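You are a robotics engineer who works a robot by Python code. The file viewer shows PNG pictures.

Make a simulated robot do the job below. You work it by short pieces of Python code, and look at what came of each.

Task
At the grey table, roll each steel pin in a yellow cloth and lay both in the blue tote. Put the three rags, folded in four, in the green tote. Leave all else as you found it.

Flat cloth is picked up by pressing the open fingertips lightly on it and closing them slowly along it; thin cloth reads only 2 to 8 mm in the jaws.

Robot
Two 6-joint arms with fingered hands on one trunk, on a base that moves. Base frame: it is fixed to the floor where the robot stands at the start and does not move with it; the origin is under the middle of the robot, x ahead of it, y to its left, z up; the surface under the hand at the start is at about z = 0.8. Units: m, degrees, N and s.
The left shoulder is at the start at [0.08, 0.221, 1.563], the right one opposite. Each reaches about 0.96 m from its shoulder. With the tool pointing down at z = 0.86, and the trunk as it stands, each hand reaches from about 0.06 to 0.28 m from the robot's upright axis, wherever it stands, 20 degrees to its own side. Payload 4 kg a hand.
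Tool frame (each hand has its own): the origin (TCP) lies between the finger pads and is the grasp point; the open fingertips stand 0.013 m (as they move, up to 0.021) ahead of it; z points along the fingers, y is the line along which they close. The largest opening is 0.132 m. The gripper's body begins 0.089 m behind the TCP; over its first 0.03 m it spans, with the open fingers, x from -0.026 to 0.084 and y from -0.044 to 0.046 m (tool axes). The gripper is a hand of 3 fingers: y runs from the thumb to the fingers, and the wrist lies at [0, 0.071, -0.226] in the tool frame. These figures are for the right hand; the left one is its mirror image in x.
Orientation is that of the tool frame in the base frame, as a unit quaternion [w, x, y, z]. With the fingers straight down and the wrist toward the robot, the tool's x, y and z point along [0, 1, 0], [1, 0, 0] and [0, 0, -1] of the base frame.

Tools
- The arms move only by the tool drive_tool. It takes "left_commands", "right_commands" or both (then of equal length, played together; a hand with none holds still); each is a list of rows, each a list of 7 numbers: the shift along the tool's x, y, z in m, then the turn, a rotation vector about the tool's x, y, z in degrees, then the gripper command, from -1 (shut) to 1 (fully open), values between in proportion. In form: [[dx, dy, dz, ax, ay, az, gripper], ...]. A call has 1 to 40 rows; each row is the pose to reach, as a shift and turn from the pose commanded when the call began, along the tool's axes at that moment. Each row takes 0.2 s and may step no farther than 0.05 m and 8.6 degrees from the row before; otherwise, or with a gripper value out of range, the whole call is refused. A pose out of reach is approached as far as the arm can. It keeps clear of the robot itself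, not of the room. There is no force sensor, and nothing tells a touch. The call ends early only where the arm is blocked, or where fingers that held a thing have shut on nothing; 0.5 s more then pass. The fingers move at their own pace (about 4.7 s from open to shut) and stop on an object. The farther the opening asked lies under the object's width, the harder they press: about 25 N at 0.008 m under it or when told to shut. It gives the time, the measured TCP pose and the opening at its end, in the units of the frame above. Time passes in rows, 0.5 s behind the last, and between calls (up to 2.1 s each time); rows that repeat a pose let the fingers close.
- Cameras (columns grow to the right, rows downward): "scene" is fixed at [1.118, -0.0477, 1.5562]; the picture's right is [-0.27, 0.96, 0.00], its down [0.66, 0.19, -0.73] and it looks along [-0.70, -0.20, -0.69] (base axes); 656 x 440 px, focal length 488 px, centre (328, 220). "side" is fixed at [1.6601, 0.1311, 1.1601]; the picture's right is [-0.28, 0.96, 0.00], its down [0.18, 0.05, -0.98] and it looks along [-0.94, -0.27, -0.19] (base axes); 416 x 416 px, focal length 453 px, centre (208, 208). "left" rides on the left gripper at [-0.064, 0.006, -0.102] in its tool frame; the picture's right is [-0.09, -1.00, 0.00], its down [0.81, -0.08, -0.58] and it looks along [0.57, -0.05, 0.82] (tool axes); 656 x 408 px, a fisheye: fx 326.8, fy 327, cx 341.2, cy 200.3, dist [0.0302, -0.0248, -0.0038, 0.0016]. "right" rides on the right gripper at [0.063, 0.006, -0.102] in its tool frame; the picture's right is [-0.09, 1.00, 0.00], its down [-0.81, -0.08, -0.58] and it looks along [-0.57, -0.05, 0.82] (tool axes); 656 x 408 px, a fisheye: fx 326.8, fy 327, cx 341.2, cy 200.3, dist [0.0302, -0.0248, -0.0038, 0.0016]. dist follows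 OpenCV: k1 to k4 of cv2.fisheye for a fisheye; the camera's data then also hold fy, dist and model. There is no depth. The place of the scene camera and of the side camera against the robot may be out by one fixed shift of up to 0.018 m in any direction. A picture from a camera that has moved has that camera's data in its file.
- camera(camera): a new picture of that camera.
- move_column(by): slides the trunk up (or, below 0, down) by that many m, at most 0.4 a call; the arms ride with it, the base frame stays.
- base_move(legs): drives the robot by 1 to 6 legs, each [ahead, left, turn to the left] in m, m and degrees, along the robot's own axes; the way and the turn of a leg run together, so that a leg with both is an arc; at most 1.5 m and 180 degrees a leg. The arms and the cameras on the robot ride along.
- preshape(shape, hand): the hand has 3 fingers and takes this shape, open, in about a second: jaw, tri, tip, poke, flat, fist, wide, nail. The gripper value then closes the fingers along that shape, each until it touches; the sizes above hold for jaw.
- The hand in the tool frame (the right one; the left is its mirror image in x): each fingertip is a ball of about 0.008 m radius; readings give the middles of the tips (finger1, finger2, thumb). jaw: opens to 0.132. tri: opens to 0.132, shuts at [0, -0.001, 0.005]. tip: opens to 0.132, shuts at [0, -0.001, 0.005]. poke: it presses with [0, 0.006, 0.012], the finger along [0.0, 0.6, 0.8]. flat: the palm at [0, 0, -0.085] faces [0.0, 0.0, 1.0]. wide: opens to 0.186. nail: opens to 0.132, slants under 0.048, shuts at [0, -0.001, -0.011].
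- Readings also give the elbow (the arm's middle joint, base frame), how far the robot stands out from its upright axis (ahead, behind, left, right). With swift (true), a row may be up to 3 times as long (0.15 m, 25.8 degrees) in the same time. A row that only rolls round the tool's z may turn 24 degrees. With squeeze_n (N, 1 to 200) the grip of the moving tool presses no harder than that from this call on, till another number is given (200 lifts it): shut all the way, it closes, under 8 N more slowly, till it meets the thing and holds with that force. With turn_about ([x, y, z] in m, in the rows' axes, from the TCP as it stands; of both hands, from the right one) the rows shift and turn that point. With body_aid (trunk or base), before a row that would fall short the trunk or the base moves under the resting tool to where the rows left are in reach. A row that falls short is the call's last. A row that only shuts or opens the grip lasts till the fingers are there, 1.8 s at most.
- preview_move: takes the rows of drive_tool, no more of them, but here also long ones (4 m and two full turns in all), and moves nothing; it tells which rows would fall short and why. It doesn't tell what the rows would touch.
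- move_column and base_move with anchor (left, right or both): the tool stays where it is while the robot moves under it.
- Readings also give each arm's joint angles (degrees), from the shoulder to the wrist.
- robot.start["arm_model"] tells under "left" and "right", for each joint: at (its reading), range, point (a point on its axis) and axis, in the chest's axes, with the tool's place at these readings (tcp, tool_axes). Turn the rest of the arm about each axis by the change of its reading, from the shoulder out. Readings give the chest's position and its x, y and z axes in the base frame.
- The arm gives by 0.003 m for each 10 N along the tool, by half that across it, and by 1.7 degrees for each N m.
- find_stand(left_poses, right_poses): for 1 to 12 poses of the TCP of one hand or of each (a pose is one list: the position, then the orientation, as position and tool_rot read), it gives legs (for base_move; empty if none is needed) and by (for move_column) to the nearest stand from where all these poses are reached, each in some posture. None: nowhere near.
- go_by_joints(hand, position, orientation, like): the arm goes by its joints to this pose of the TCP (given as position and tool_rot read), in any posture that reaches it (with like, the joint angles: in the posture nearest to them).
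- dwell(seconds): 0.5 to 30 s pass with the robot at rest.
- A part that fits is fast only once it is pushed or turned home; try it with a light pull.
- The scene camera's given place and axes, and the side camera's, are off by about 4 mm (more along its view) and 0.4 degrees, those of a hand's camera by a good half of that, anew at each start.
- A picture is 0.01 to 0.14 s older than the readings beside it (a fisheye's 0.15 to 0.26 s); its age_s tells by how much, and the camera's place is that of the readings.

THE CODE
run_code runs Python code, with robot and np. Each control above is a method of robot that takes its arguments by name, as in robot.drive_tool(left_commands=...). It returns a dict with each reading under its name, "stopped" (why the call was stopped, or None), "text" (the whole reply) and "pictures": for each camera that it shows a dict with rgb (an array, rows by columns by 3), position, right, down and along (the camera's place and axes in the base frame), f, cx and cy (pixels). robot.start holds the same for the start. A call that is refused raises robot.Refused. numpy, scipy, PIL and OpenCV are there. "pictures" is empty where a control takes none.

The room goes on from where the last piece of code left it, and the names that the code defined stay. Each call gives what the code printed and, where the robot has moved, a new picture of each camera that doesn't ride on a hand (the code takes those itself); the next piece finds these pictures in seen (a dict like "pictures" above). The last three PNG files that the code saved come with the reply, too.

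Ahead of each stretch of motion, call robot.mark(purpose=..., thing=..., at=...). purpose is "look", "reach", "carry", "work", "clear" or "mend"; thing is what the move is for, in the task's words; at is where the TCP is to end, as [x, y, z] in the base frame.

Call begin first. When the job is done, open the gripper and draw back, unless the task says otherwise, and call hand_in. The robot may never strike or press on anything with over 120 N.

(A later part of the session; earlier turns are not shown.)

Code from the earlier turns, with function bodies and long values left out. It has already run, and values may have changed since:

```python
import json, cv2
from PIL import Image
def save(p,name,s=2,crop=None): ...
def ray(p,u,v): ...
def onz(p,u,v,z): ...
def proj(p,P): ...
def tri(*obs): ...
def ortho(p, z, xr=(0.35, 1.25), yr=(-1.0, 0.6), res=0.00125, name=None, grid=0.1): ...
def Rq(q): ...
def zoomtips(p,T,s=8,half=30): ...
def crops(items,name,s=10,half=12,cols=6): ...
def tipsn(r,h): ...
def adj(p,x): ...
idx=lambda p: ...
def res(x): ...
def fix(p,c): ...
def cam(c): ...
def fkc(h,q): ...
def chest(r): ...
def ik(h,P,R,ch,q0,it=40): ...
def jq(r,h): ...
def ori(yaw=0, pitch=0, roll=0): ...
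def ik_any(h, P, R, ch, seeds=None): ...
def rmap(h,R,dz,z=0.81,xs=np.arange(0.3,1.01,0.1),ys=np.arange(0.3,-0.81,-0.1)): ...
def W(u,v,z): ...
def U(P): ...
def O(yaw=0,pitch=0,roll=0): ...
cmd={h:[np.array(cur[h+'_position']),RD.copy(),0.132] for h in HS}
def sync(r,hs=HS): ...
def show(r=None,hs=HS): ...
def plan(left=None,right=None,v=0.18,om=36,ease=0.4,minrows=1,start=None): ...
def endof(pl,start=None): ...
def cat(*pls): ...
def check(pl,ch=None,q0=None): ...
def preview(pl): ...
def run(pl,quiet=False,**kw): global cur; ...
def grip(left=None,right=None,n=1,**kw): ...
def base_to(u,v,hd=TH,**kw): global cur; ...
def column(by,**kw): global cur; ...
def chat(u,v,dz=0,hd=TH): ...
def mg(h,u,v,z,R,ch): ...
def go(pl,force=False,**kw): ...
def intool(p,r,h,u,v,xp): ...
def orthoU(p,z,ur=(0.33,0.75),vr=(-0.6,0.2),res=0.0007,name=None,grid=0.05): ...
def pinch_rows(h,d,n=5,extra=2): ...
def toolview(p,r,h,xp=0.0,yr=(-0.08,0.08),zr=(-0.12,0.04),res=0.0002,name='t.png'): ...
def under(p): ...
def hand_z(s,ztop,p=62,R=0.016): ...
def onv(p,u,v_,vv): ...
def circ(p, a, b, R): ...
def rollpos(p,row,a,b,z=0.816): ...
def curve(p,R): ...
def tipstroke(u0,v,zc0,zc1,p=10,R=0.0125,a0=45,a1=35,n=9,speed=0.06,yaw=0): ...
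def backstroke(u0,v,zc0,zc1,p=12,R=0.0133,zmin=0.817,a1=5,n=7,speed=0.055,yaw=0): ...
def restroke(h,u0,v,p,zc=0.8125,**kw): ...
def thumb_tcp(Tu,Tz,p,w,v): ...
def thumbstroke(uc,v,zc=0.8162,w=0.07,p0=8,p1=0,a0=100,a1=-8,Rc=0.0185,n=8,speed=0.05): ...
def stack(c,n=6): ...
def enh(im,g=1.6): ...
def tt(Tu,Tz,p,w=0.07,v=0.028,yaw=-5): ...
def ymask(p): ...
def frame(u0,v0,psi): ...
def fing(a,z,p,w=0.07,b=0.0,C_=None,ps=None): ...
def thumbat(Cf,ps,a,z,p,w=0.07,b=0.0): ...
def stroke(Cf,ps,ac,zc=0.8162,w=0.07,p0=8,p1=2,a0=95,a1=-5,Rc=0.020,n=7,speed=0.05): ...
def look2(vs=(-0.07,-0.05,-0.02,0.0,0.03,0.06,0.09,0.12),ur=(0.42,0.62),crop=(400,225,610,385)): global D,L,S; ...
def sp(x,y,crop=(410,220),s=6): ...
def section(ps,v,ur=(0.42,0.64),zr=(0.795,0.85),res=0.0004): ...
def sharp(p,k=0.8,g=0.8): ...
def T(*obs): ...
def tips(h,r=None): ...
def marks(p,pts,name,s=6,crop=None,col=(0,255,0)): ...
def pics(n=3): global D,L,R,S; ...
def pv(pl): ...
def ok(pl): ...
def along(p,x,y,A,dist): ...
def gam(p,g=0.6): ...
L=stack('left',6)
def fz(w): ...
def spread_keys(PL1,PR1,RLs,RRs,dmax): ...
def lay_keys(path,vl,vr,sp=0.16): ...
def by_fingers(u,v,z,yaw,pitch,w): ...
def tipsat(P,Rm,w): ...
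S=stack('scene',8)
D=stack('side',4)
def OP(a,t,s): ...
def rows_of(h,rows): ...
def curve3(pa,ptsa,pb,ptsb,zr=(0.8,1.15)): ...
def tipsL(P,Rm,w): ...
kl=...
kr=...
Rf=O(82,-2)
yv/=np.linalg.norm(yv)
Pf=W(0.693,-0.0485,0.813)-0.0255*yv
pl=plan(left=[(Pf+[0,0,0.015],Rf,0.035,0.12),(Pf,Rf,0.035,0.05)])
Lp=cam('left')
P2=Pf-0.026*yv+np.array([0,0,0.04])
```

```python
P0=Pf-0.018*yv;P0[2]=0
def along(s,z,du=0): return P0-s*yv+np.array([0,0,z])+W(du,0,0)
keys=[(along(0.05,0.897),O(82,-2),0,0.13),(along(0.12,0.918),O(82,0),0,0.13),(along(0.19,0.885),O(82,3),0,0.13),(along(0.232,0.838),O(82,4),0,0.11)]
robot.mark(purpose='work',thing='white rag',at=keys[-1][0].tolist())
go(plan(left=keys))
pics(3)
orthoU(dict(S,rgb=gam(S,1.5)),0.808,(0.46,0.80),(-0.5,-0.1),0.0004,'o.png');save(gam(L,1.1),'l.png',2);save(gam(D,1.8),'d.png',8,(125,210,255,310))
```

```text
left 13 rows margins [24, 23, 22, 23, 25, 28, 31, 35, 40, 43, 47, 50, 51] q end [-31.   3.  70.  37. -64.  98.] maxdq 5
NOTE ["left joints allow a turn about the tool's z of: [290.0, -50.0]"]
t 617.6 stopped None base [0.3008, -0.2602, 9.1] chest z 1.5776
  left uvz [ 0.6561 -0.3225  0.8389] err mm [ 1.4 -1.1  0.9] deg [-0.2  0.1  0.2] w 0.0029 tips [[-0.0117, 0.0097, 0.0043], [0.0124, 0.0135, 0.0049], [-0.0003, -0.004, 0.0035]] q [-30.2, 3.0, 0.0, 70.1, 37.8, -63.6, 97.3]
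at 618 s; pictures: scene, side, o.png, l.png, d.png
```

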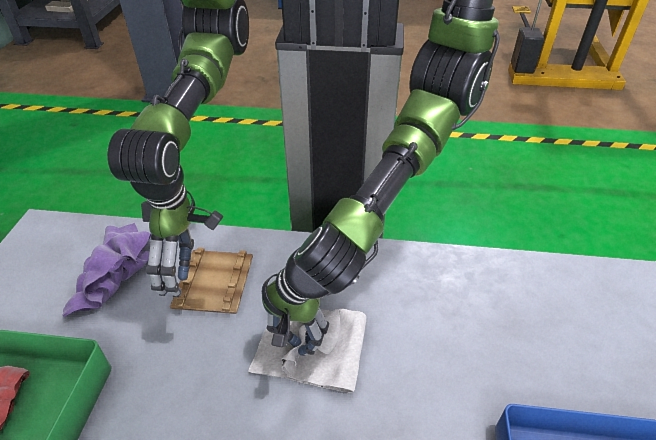

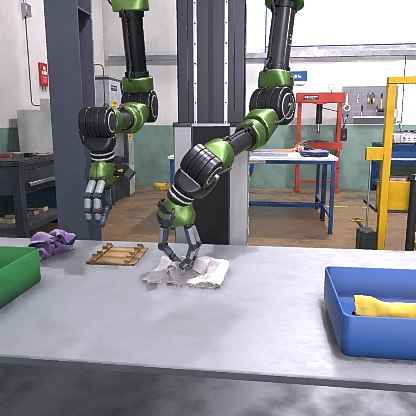

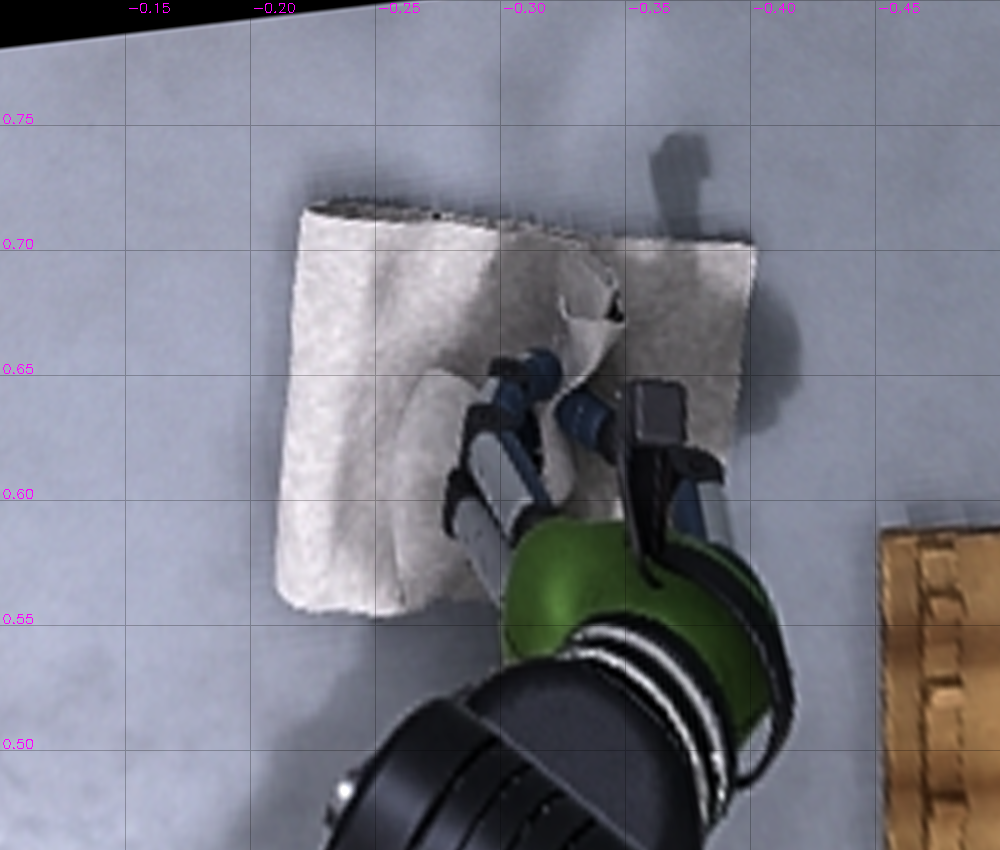

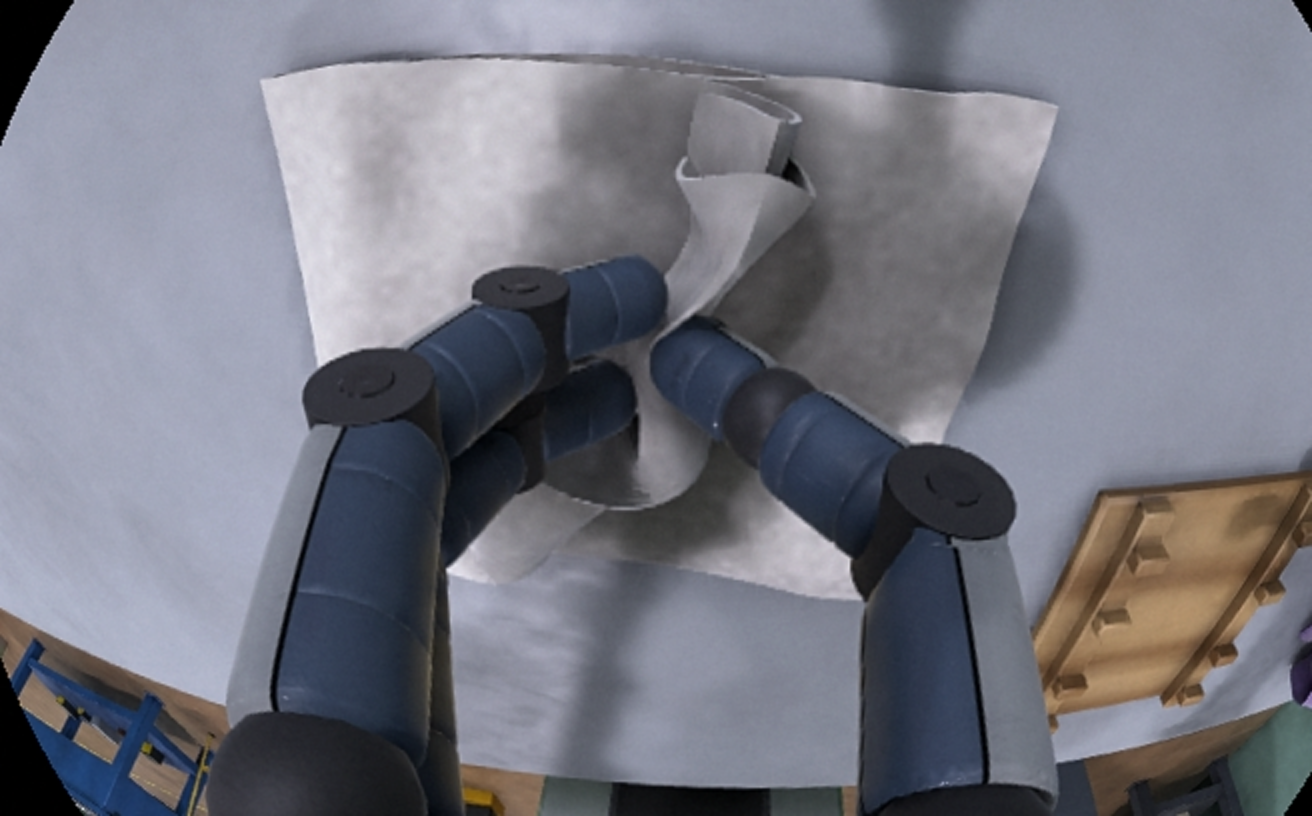

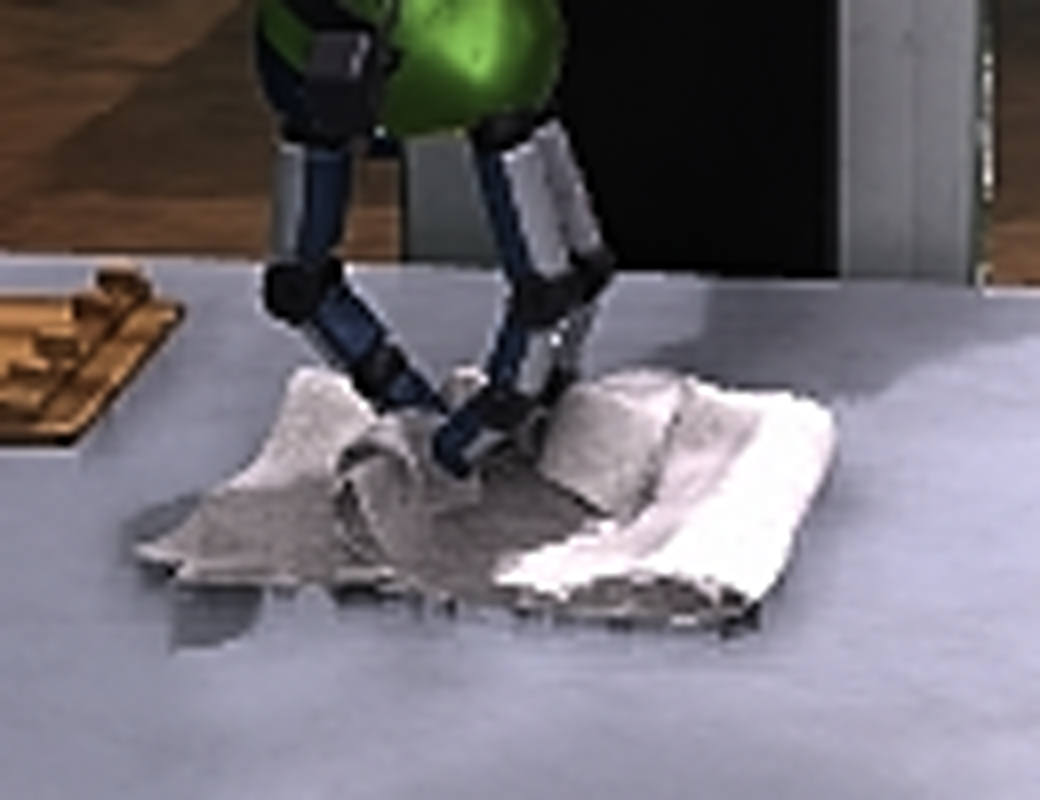

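```python
P=cmd['left'][0]
robot.mark(purpose='clear',thing='white rag',at=W(0.635,-0.325,0.875).tolist())
go(plan(left=[(P+W(-0.001,-0.008,-0.004),O(82,0),0.03,0.02),(P+W(-0.004,-0.012,0.02),O(82,-6),0.06,0.05),(W(0.635,-0.33,0.878),O(82,-16),0.08,0.06)],om=25))
pics(4)
orthoU(dict(S,rgb=gam(S,1.5)),0.815,(0.46,0.80),(-0.5,-0.1),0.0004,'o.png');save(gam(L,1.1),'l.png',2);save(gam(D,1.8),'d.png',8,(125,210,255,310))
```

```text
left 9 rows margins [51, 52, 52, 51, 49, 48, 46, 44, 43] q end [-22.  -3.  79.  59. -71.  84.] maxdq 5
NOTE ["left joints allow a turn about the tool's z of: [280.0, -60.0]"]
t 620.0 stopped None base [0.3008, -0.2602, 9.1] chest z 1.5775
  left uvz [ 0.6367 -0.3319  0.8789] err mm [ 1.7 -1.9  0.9] deg [-0.2  0.2  0.2] w 0.0803 tips [[-0.012, 0.0484, 0.005], [0.0119, 0.0486, 0.0062], [0.0001, -0.0491, 0.004]] q [-21.3, -3.2, 0.0, 78.2, 58.9, -71.1, 84.3]
at 620 s; pictures: scene, side, o.png, l.png, d.png
```

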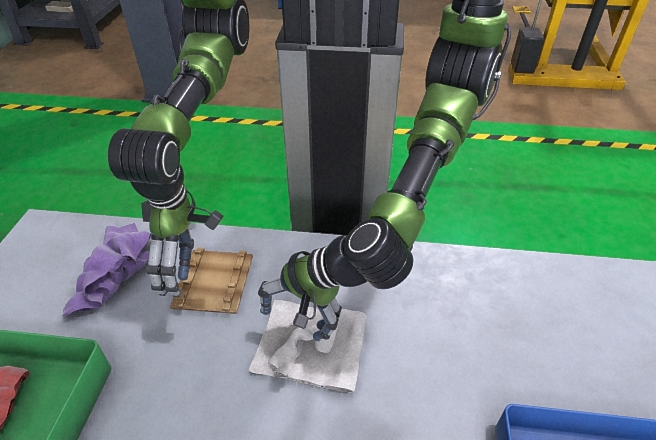

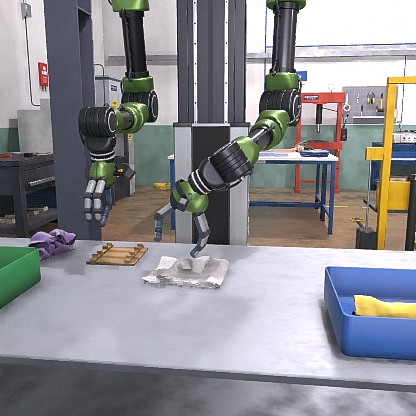

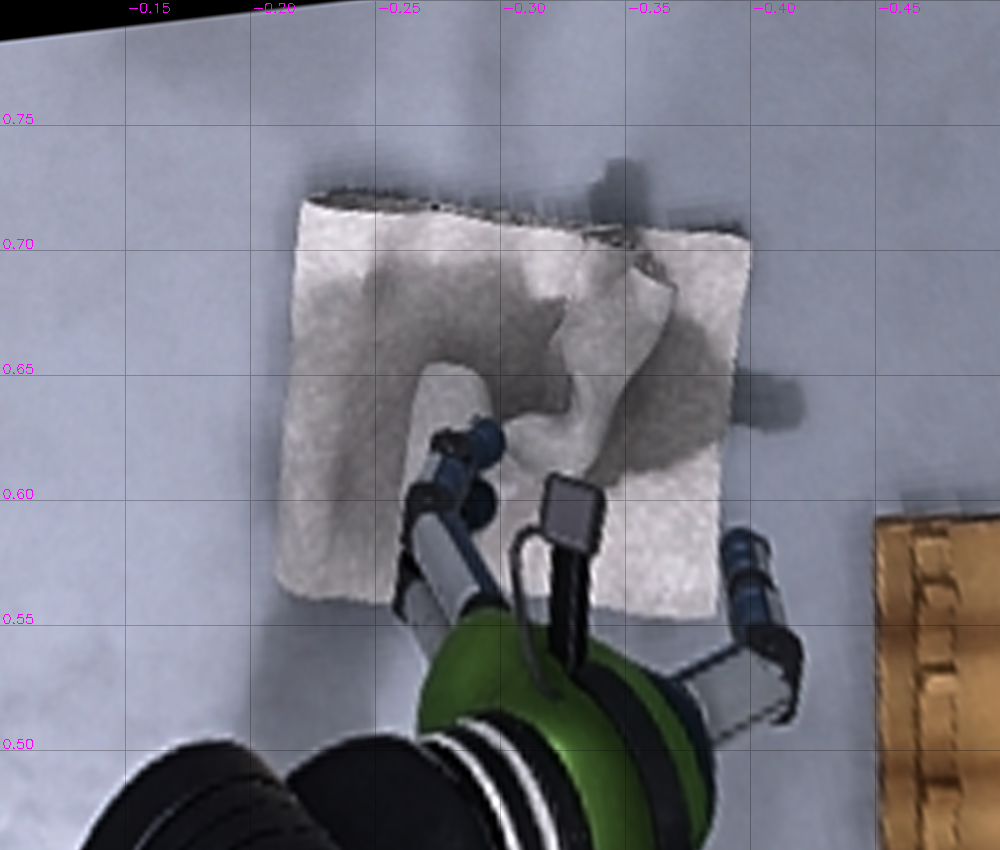

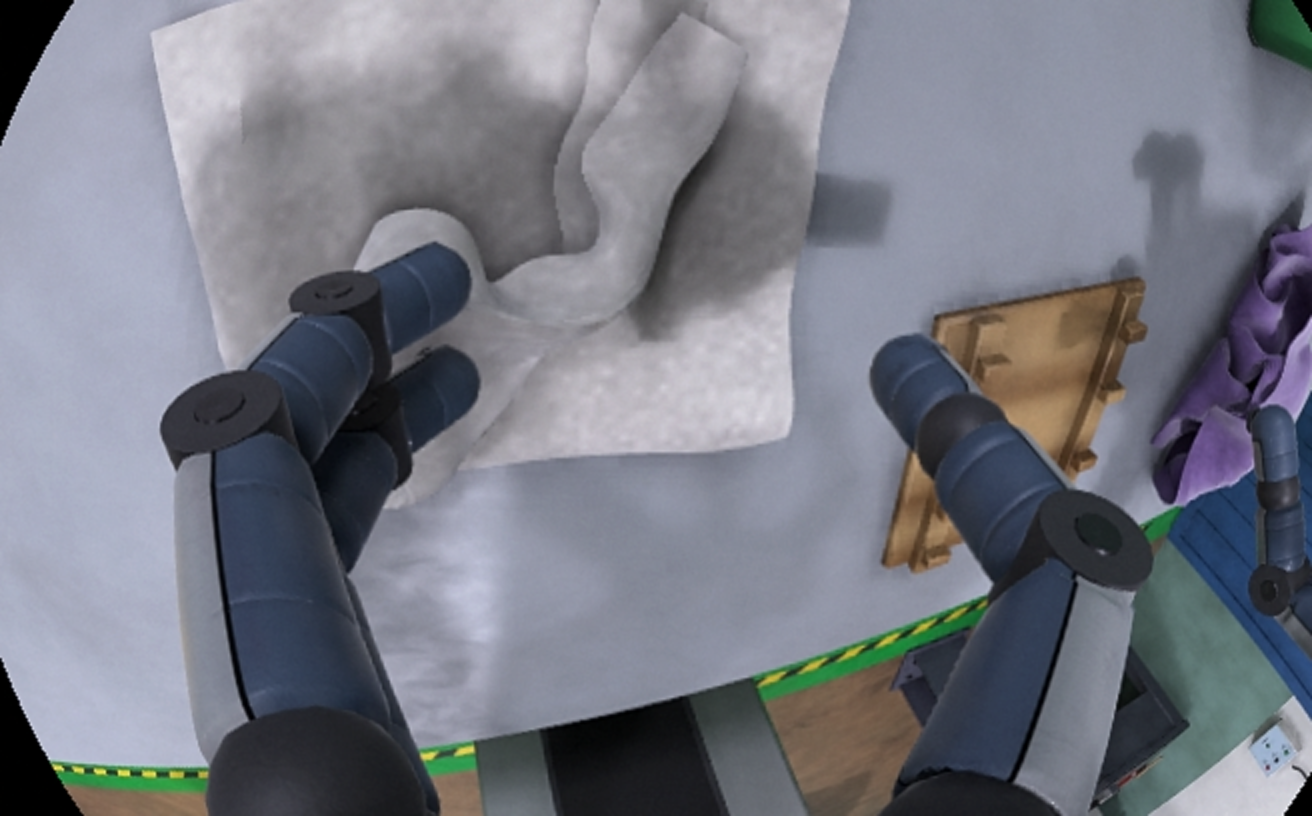

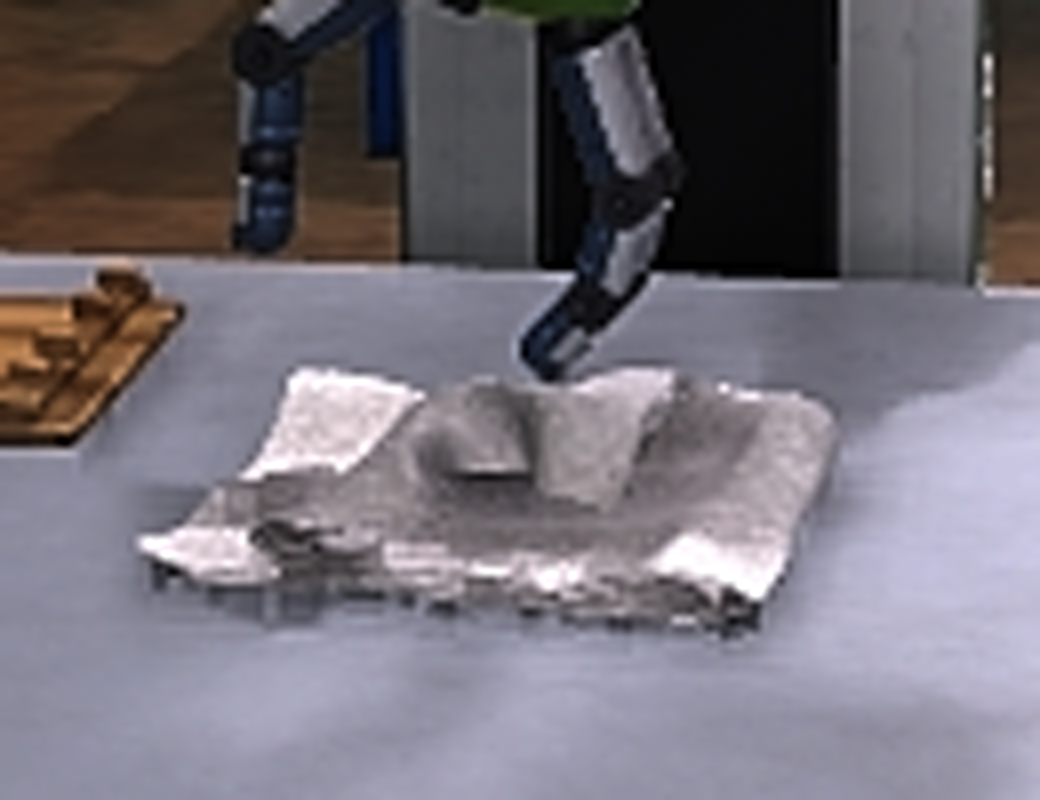

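```python
Lq=L
pts=[T((L,208,105),(D,200,273.5)),T((L,280,127),(D,182,269)),T((L,247,141),(D,191.5,268)),T((L,372,26),(D,156.5,277)),T((L,278,90),(D,172,277))]
marks(dict(S,rgb=gam(S,1.5)),[W(*p) for p in pts],'s.png',9,(240,295,375,400));marks(dict(D,rgb=gam(D,1.5)),[W(*p) for p in pts],'d.png',13,(138,245,235,295))
orthoU(dict(L,rgb=gam(L,1.0)),0.82,(0.52,0.74),(-0.43,-0.19),0.00025,'o.png',grid=0.02);
```

```text
[ 0.6506 -0.2785  0.8091] [0.0049 0.0049]
[ 0.6344 -0.3193  0.8142] [0.0008 0.0008]
[ 0.6302 -0.2988  0.816 ] [0.0013 0.0013]
[ 0.6821 -0.372   0.8082] [0.0004 0.0004]
[ 0.6523 -0.3309  0.7997] [0.0101 0.0101]
at 620 s; pictures: s.png, d.png, o.png
```

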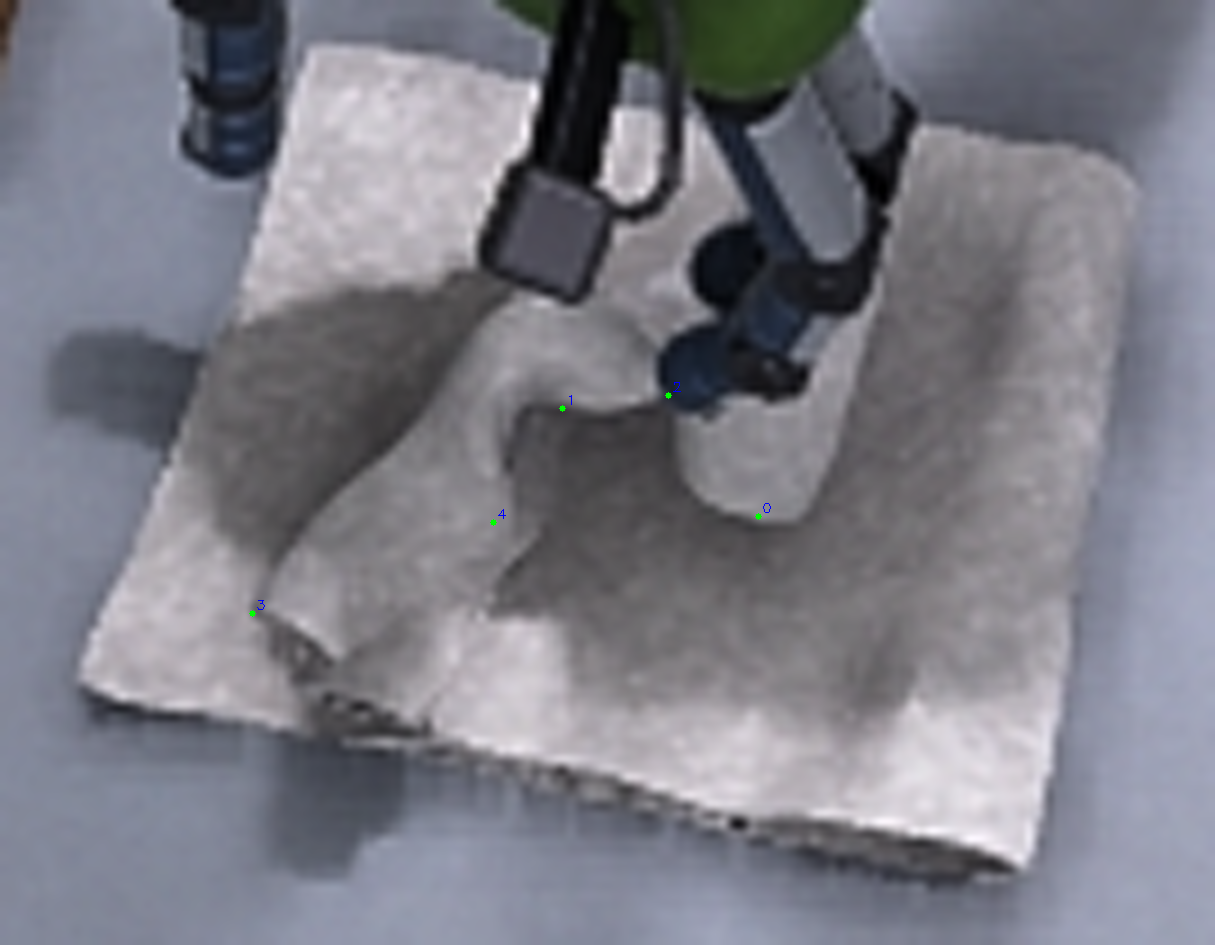

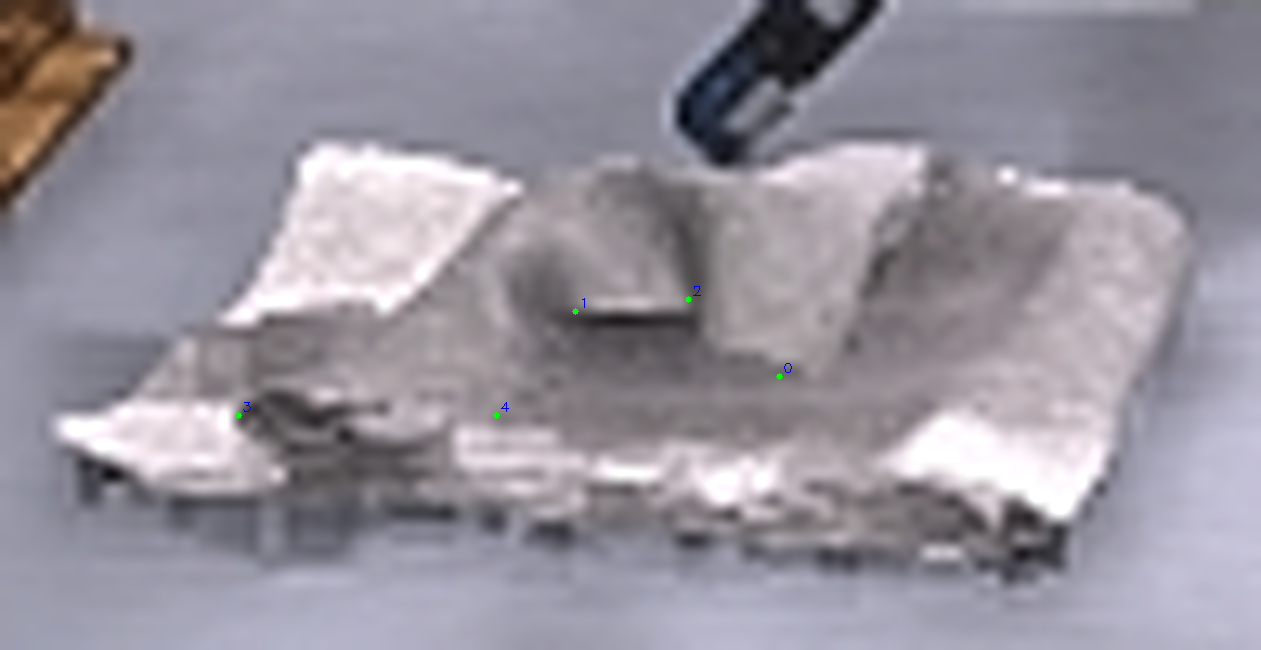

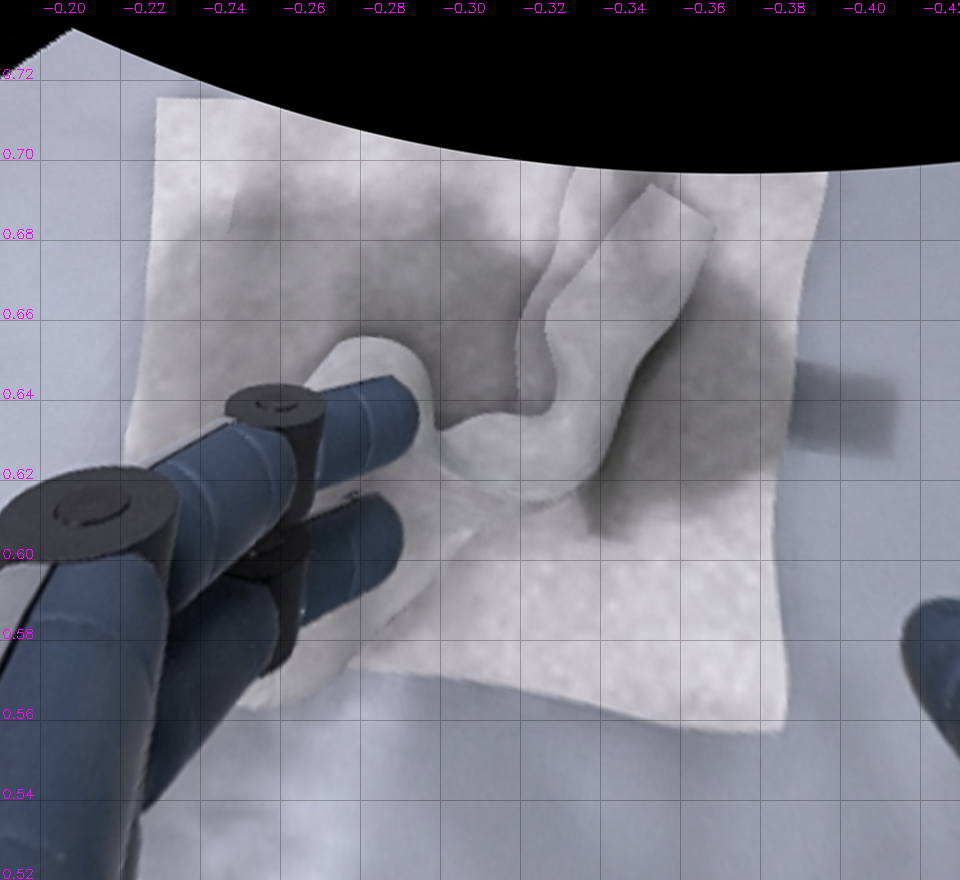

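```python
print('left border of the tube')
_=curve3(S,[(329,352.5),(332,346),(334.5,337),(337,328),(340,316)],D,[(201,273.5),(203,270),(205.5,265.5),(207,261),(209.5,257)],zr=(0.80,0.86))
print('curl top');T((L,280,163),(D,186,257.5));T((L,197,254),(D,209.5,257))
for v in (-0.235,-0.25): 
    print(v,proj(D,W(0.61,v,0.81)).round(1),proj(D,W(0.61,v,0.825)).round(1))
```

```text
left border of the tube
(329, 352.5) [ 0.652 -0.27   0.813] 0.0
(332, 346) [ 0.643 -0.266  0.82 ] 0.0
(334.5, 337) [ 0.627 -0.263  0.824] 0.1
(337, 328) [ 0.614 -0.26   0.833] 0.0
(340, 316) [ 0.588 -0.258  0.833] 0.5
curl top
[ 0.6276 -0.3129  0.8411] [0.0015 0.0015]
[ 0.5742 -0.2585  0.83  ] [0.0025 0.0025]
-0.235 [218.  268.9] [218.1 263.1]
-0.25 [211.9 268.7] [212.  262.8]
at 620 s; pictures: none, as the robot has not moved
```

```python
fk=[(0.615,-0.246,0.85,82,-13,None),(0.608,-0.243,0.8225,82,-14,0.07),(0.607,-0.29,0.820,82,-18,0.07),(0.604,-0.33,0.823,82,-18,0.07),(0.599,-0.375,0.827,82,-18,0.07),(0.60,-0.40,0.84,82,-18,0.07),(0.625,-0.37,0.89,82,-8,None)]
kl=[by_fingers(u,v,z,y,p,0.085)+(sp,) for u,v,z,y,p,sp in fk]
PR=cmd['right'][0];PR1=W(0.57,-0.625,0.95)
kr=[(PR+(PR1-PR)*t,O(0,24+3*t),0.04) for t in (0.25,0.5,0.9,1,1,1,1)]
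robot.mark(purpose='work',thing='white rag',at=kl[-2][0].tolist())
go(plan(left=kl,right=kr,v=0.14))
pics(4)
orthoU(dict(S,rgb=gam(S,1.5)),0.812,(0.46,0.80),(-0.5,-0.1),0.0004,'o.png');save(gam(L,1.1),'l.png',2);save(gam(D,1.8),'d.png',8,(115,210,245,310))
```

```text
left 20 rows margins [43, 42, 42, 43, 44, 44, 46, 48, 50, 52, 53, 55, 57, 59, 60, 61, 61, 58, 54, 53] q end [-40.   1.  81.  46. -62. 106.] maxdq 9
right 20 rows margins [10, 10, 11, 11, 11, 12, 12, 13, 13, 13, 13, 13, 13, 13, 13, 13, 13, 13, 13, 13] q end [  29.  -26.  115.   -6. -101.  -29.] maxdq 4
right hand would fall short: row 8, 9, 10, 11, 12, 13, 14, 15, 16, 17, 18, 19, 20 (row 8: the arm would meet the robot's body; short by 0.014 m and 0.0 degrees; another posture of the arm reaches the last pose; with body_aid the robot looks for a place from which the rows are in reach)
left fingertips at the last pose, as now bent (base frame): [[0.688, -0.273, 0.891], [0.664, -0.274, 0.89], [0.677, -0.37, 0.906]]
right fingertips at the last pose, as now bent (base frame): [[0.684, -0.515, 0.958], [0.688, -0.539, 0.958], [0.635, -0.535, 0.933]]
Traceback (most recent call last):
  File "code257", line 6, in <module>
    go(plan(left=kl,right=kr,v=0.14))
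    ~~^^^^^^^^^^^^^^^^^^^^^^^^^^^^^^^
  File "code13", line 6, in go
    print(pv);raise RuntimeError('preview')
              ^^^^^^^^^^^^^^^^^^^^^^^^^^^^^
RuntimeError: preview
at 620 s; pictures: scene, side
```

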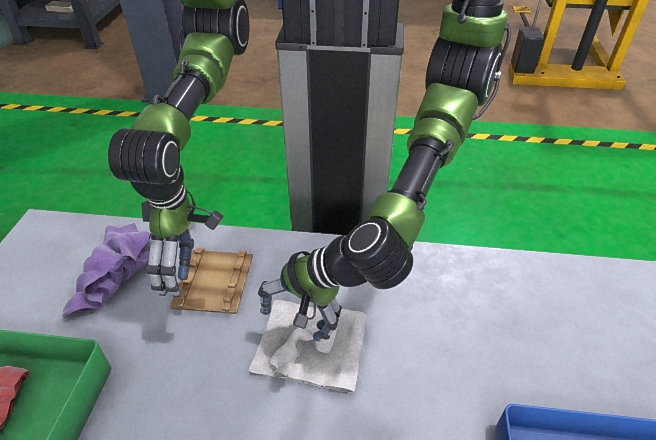

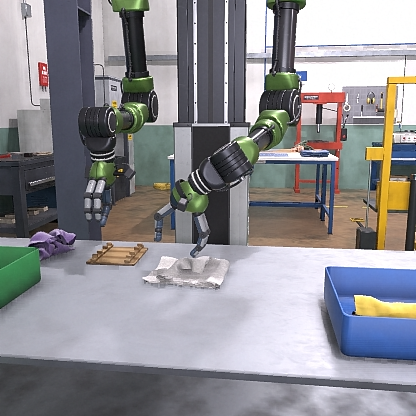

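```python
PR1=W(0.655,-0.625,0.95)
kr=[(PR+(PR1-PR)*t,O(0,24+3*t),0.04) for t in (0.25,0.5,0.9,1,1,1,1)]
robot.mark(purpose='work',thing='white rag',at=kl[-2][0].tolist())
go(plan(left=kl,right=kr,v=0.14))
pics(4)
orthoU(dict(S,rgb=gam(S,1.5)),0.812,(0.46,0.80),(-0.5,-0.1),0.0004,'o.png');save(gam(L,1.1),'l.png',2);save(gam(D,1.8),'d.png',8,(115,210,245,310))
```

```text
left 20 rows margins [43, 42, 42, 43, 44, 44, 46, 48, 50, 52, 53, 55, 57, 59, 60, 61, 61, 58, 54, 53] q end [-40.   1.  81.  46. -62. 106.] maxdq 9
right 20 rows margins [10, 10, 10, 10, 10, 9, 9, 9, 9, 9, 9, 9, 9, 9, 9, 9, 9, 9, 9, 9] q end [  21.  -14.  107.   -5. -105.  -21.] maxdq 3
NOTE ["left joints allow a turn about the tool's z of: [300.0, -40.0]", "right joints allow a turn about the tool's z of: [150.0, -130.0]"]
t 625.2 stopped None base [0.3008, -0.2602, 9.1] chest z 1.5775
  left uvz [ 0.6198 -0.4204  0.9039] err mm [ 1.6 -1.6  1.3] deg [-0.  -0.   0.1] w 0.0853 tips [[-0.0124, 0.0499, 0.004], [0.0125, 0.0496, 0.006], [0.0004, -0.0502, 0.0047]] q [-39.4, 1.0, 0.0, 80.9, 46.4, -61.8, 105.5]
  right uvz [ 0.6551 -0.6254  0.9496] err mm [ 0.1 -0.4 -0.4] deg [ 0.2 -0.1  0.2] w 0.0392 tips [[0.0124, 0.0275, 0.0051], [-0.0123, 0.028, 0.0049], [0.0003, -0.0284, 0.004]] q [21.1, -13.9, 0.0, 106.7, -4.5, -104.8, -21.4]
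at 625 s; pictures: scene, side, o.png, l.png, d.png
```

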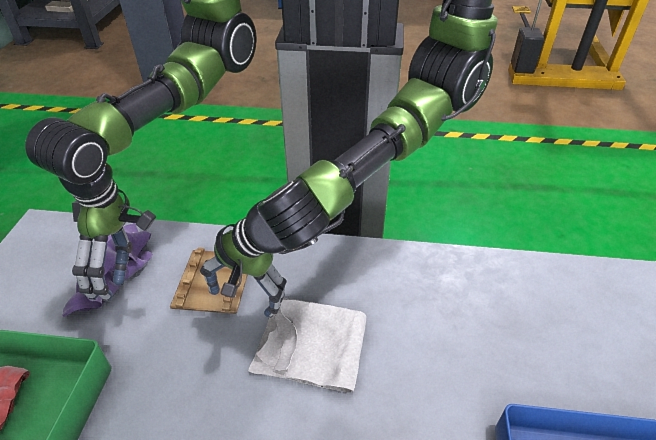

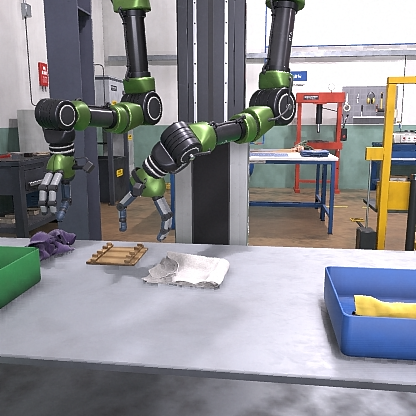

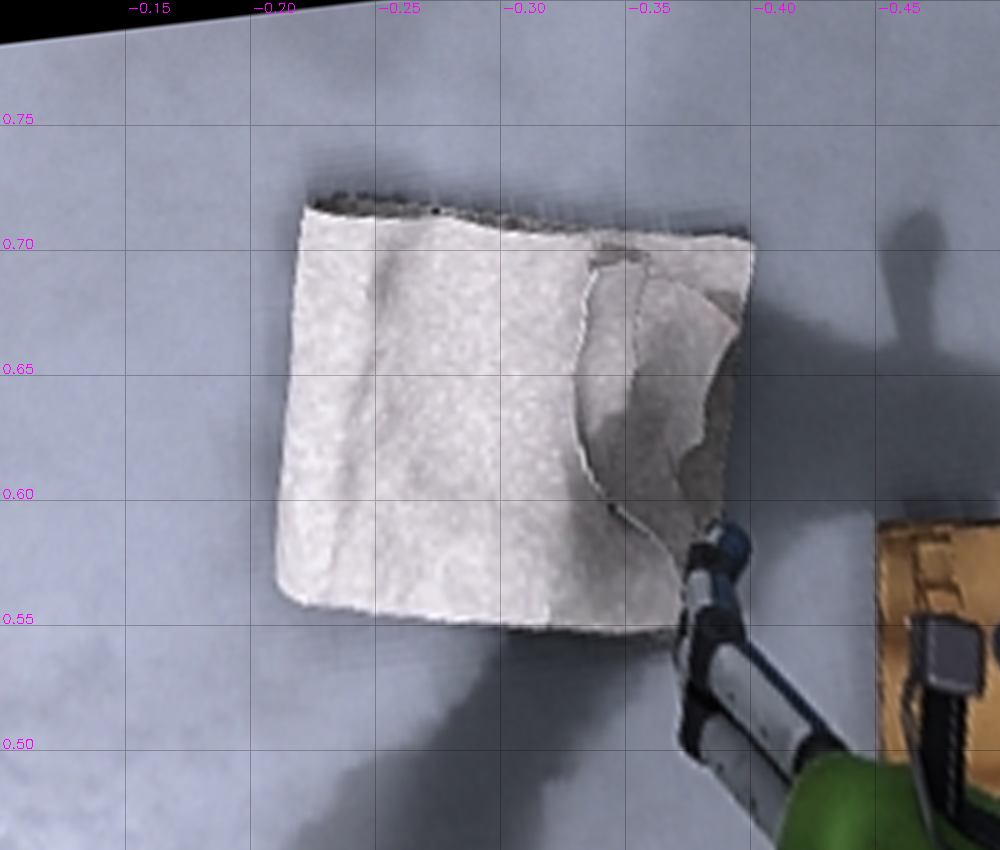

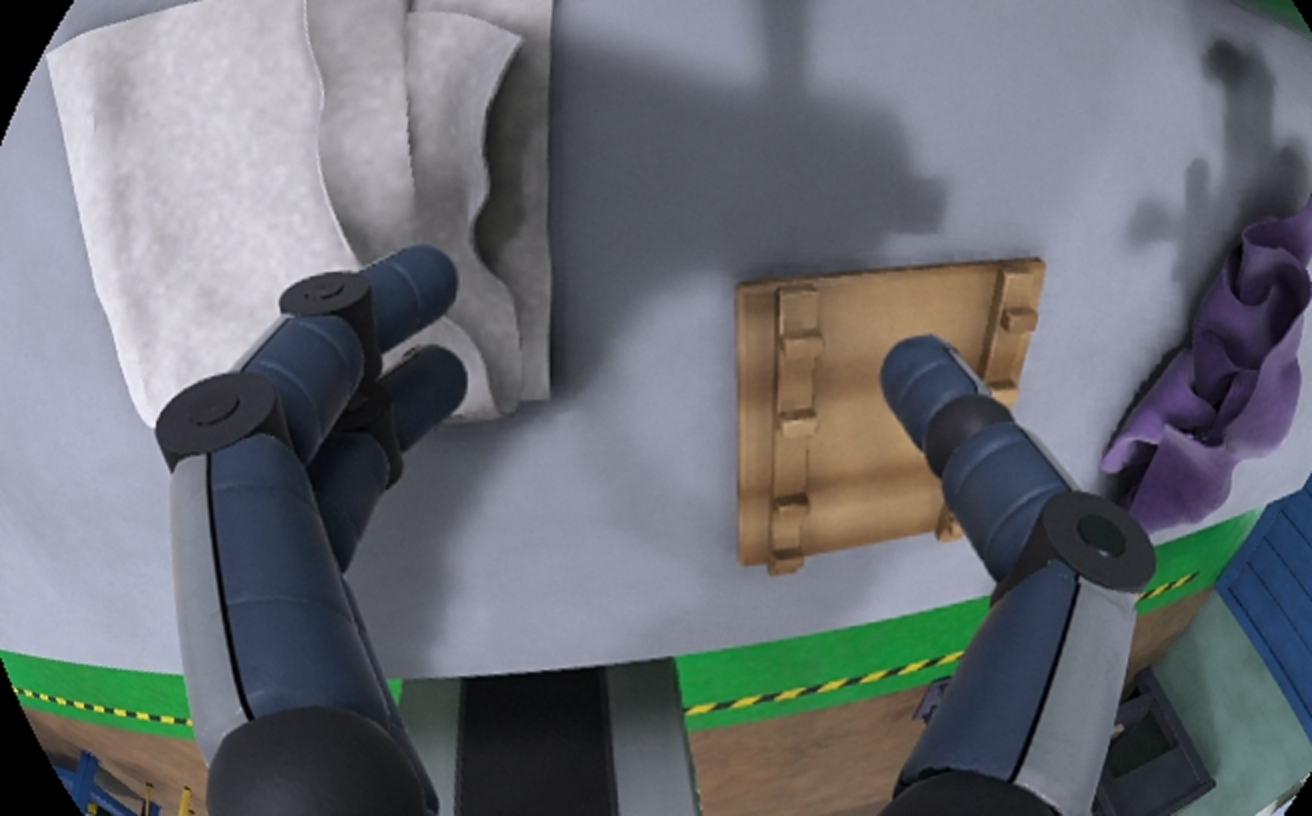

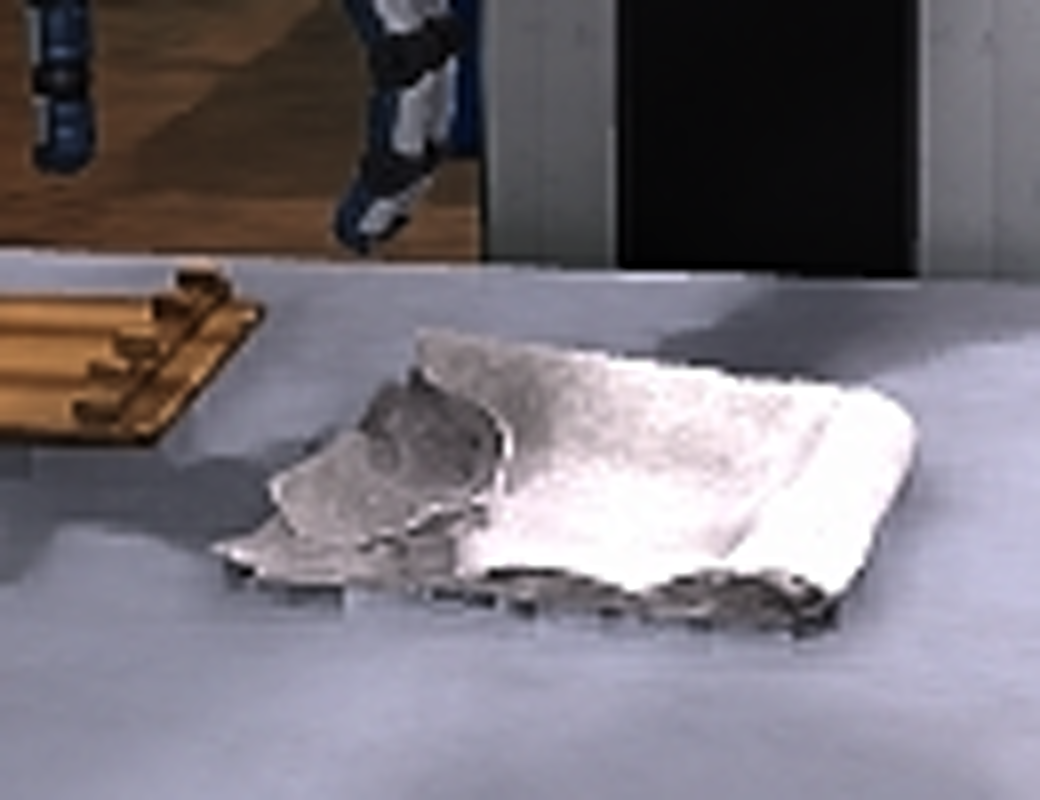

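```python
im=marks(dict(S,rgb=gam(S,1.5)),[],'s.png',10,(240,290,320,390))
print('edge by L/S')
Sed=[(287.5,369.5),(290,361),(294.5,351),(296.5,342),(296.5,333),(292,321),(284,314)]
for p in Sed: cv2.circle(im,(int((p[0]-240)*10),int((p[1]-290)*10)),3,(255,0,0),-1)
Image.fromarray(im).save('s.png')
_=curve3(L,[(153,5),(161,48),(159,75),(165,103),(176,128)],S,Sed,zr=(0.80,0.86))
T((L,261,20),(D,149,271));T((L,205,7),(D,166,275))
```

```text
edge by L/S
(153, 5) [ 0.694 -0.335  0.82 ] 0.1
(161, 48) [ 0.668 -0.333  0.814] 0.1
(159, 75) [ 0.653 -0.329  0.818] 0.1
(165, 103) [ 0.636 -0.33   0.82 ] 0.1
(176, 128) [ 0.62  -0.334  0.824] 0.1
[ 0.6735 -0.3925  0.8187] [0.0008 0.0008]
[ 0.6841 -0.3554  0.8124] [0.007 0.007]
at 625 s; pictures: s.png
```

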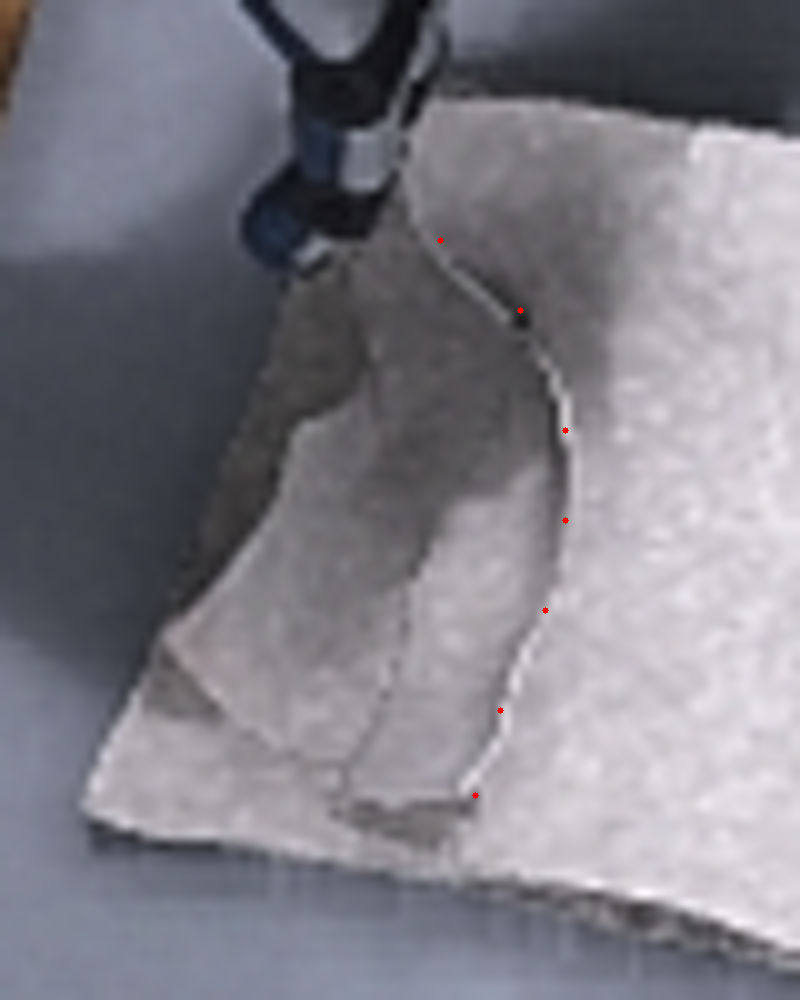

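```python
fk=[(0.627,-0.312,0.855,82,-14,None),(0.626,-0.306,0.826,82,-18,0.09),(0.627,-0.314,0.8168,82,-20,0.05),(0.633,-0.338,0.8168,82,-20,0.05),(0.655,-0.368,0.820,82,-20,0.06),(0.675,-0.40,0.826,82,-20,0.06),(0.675,-0.385,0.865,82,-12,0.1),(0.675,-0.30,0.90,82,-2,None)]
kl=[by_fingers(u,v,z,y,p,0.085)+(sp,) for u,v,z,y,p,sp in fk]
robot.mark(purpose='work',thing='white rag',at=kl[-3][0].tolist())
go(plan(left=kl,v=0.14))
pics(4)
orthoU(dict(S,rgb=gam(S,1.5)),0.812,(0.46,0.80),(-0.5,-0.1),0.0004,'o.png');save(gam(L,1.1),'l.png',2);save(gam(D,1.8),'d.png',8,(115,210,245,310))
```

```text
left 21 rows margins [52, 51, 49, 49, 49, 50, 51, 52, 53, 54, 54, 54, 51, 49, 48, 56, 54, 51, 47, 44, 43] q end [-30.   2.  82.  41. -71. 102.] maxdq 10
NOTE ["left joints allow a turn about the tool's z of: [90.0, -50.0]"]
t 629.9 stopped None base [0.3008, -0.2602, 9.1] chest z 1.5776
  left uvz [ 0.6692 -0.3518  0.9081] err mm [ 1.2 -2.   0.7] deg [-0.2  0.   0.3] w 0.0853 tips [[-0.0124, 0.0499, 0.004], [0.0125, 0.0496, 0.006], [0.0004, -0.0502, 0.0047]] q [-29.8, 2.4, 0.0, 81.6, 41.3, -71.2, 102.1]
at 630 s; pictures: scene, side, o.png, l.png, d.png
```

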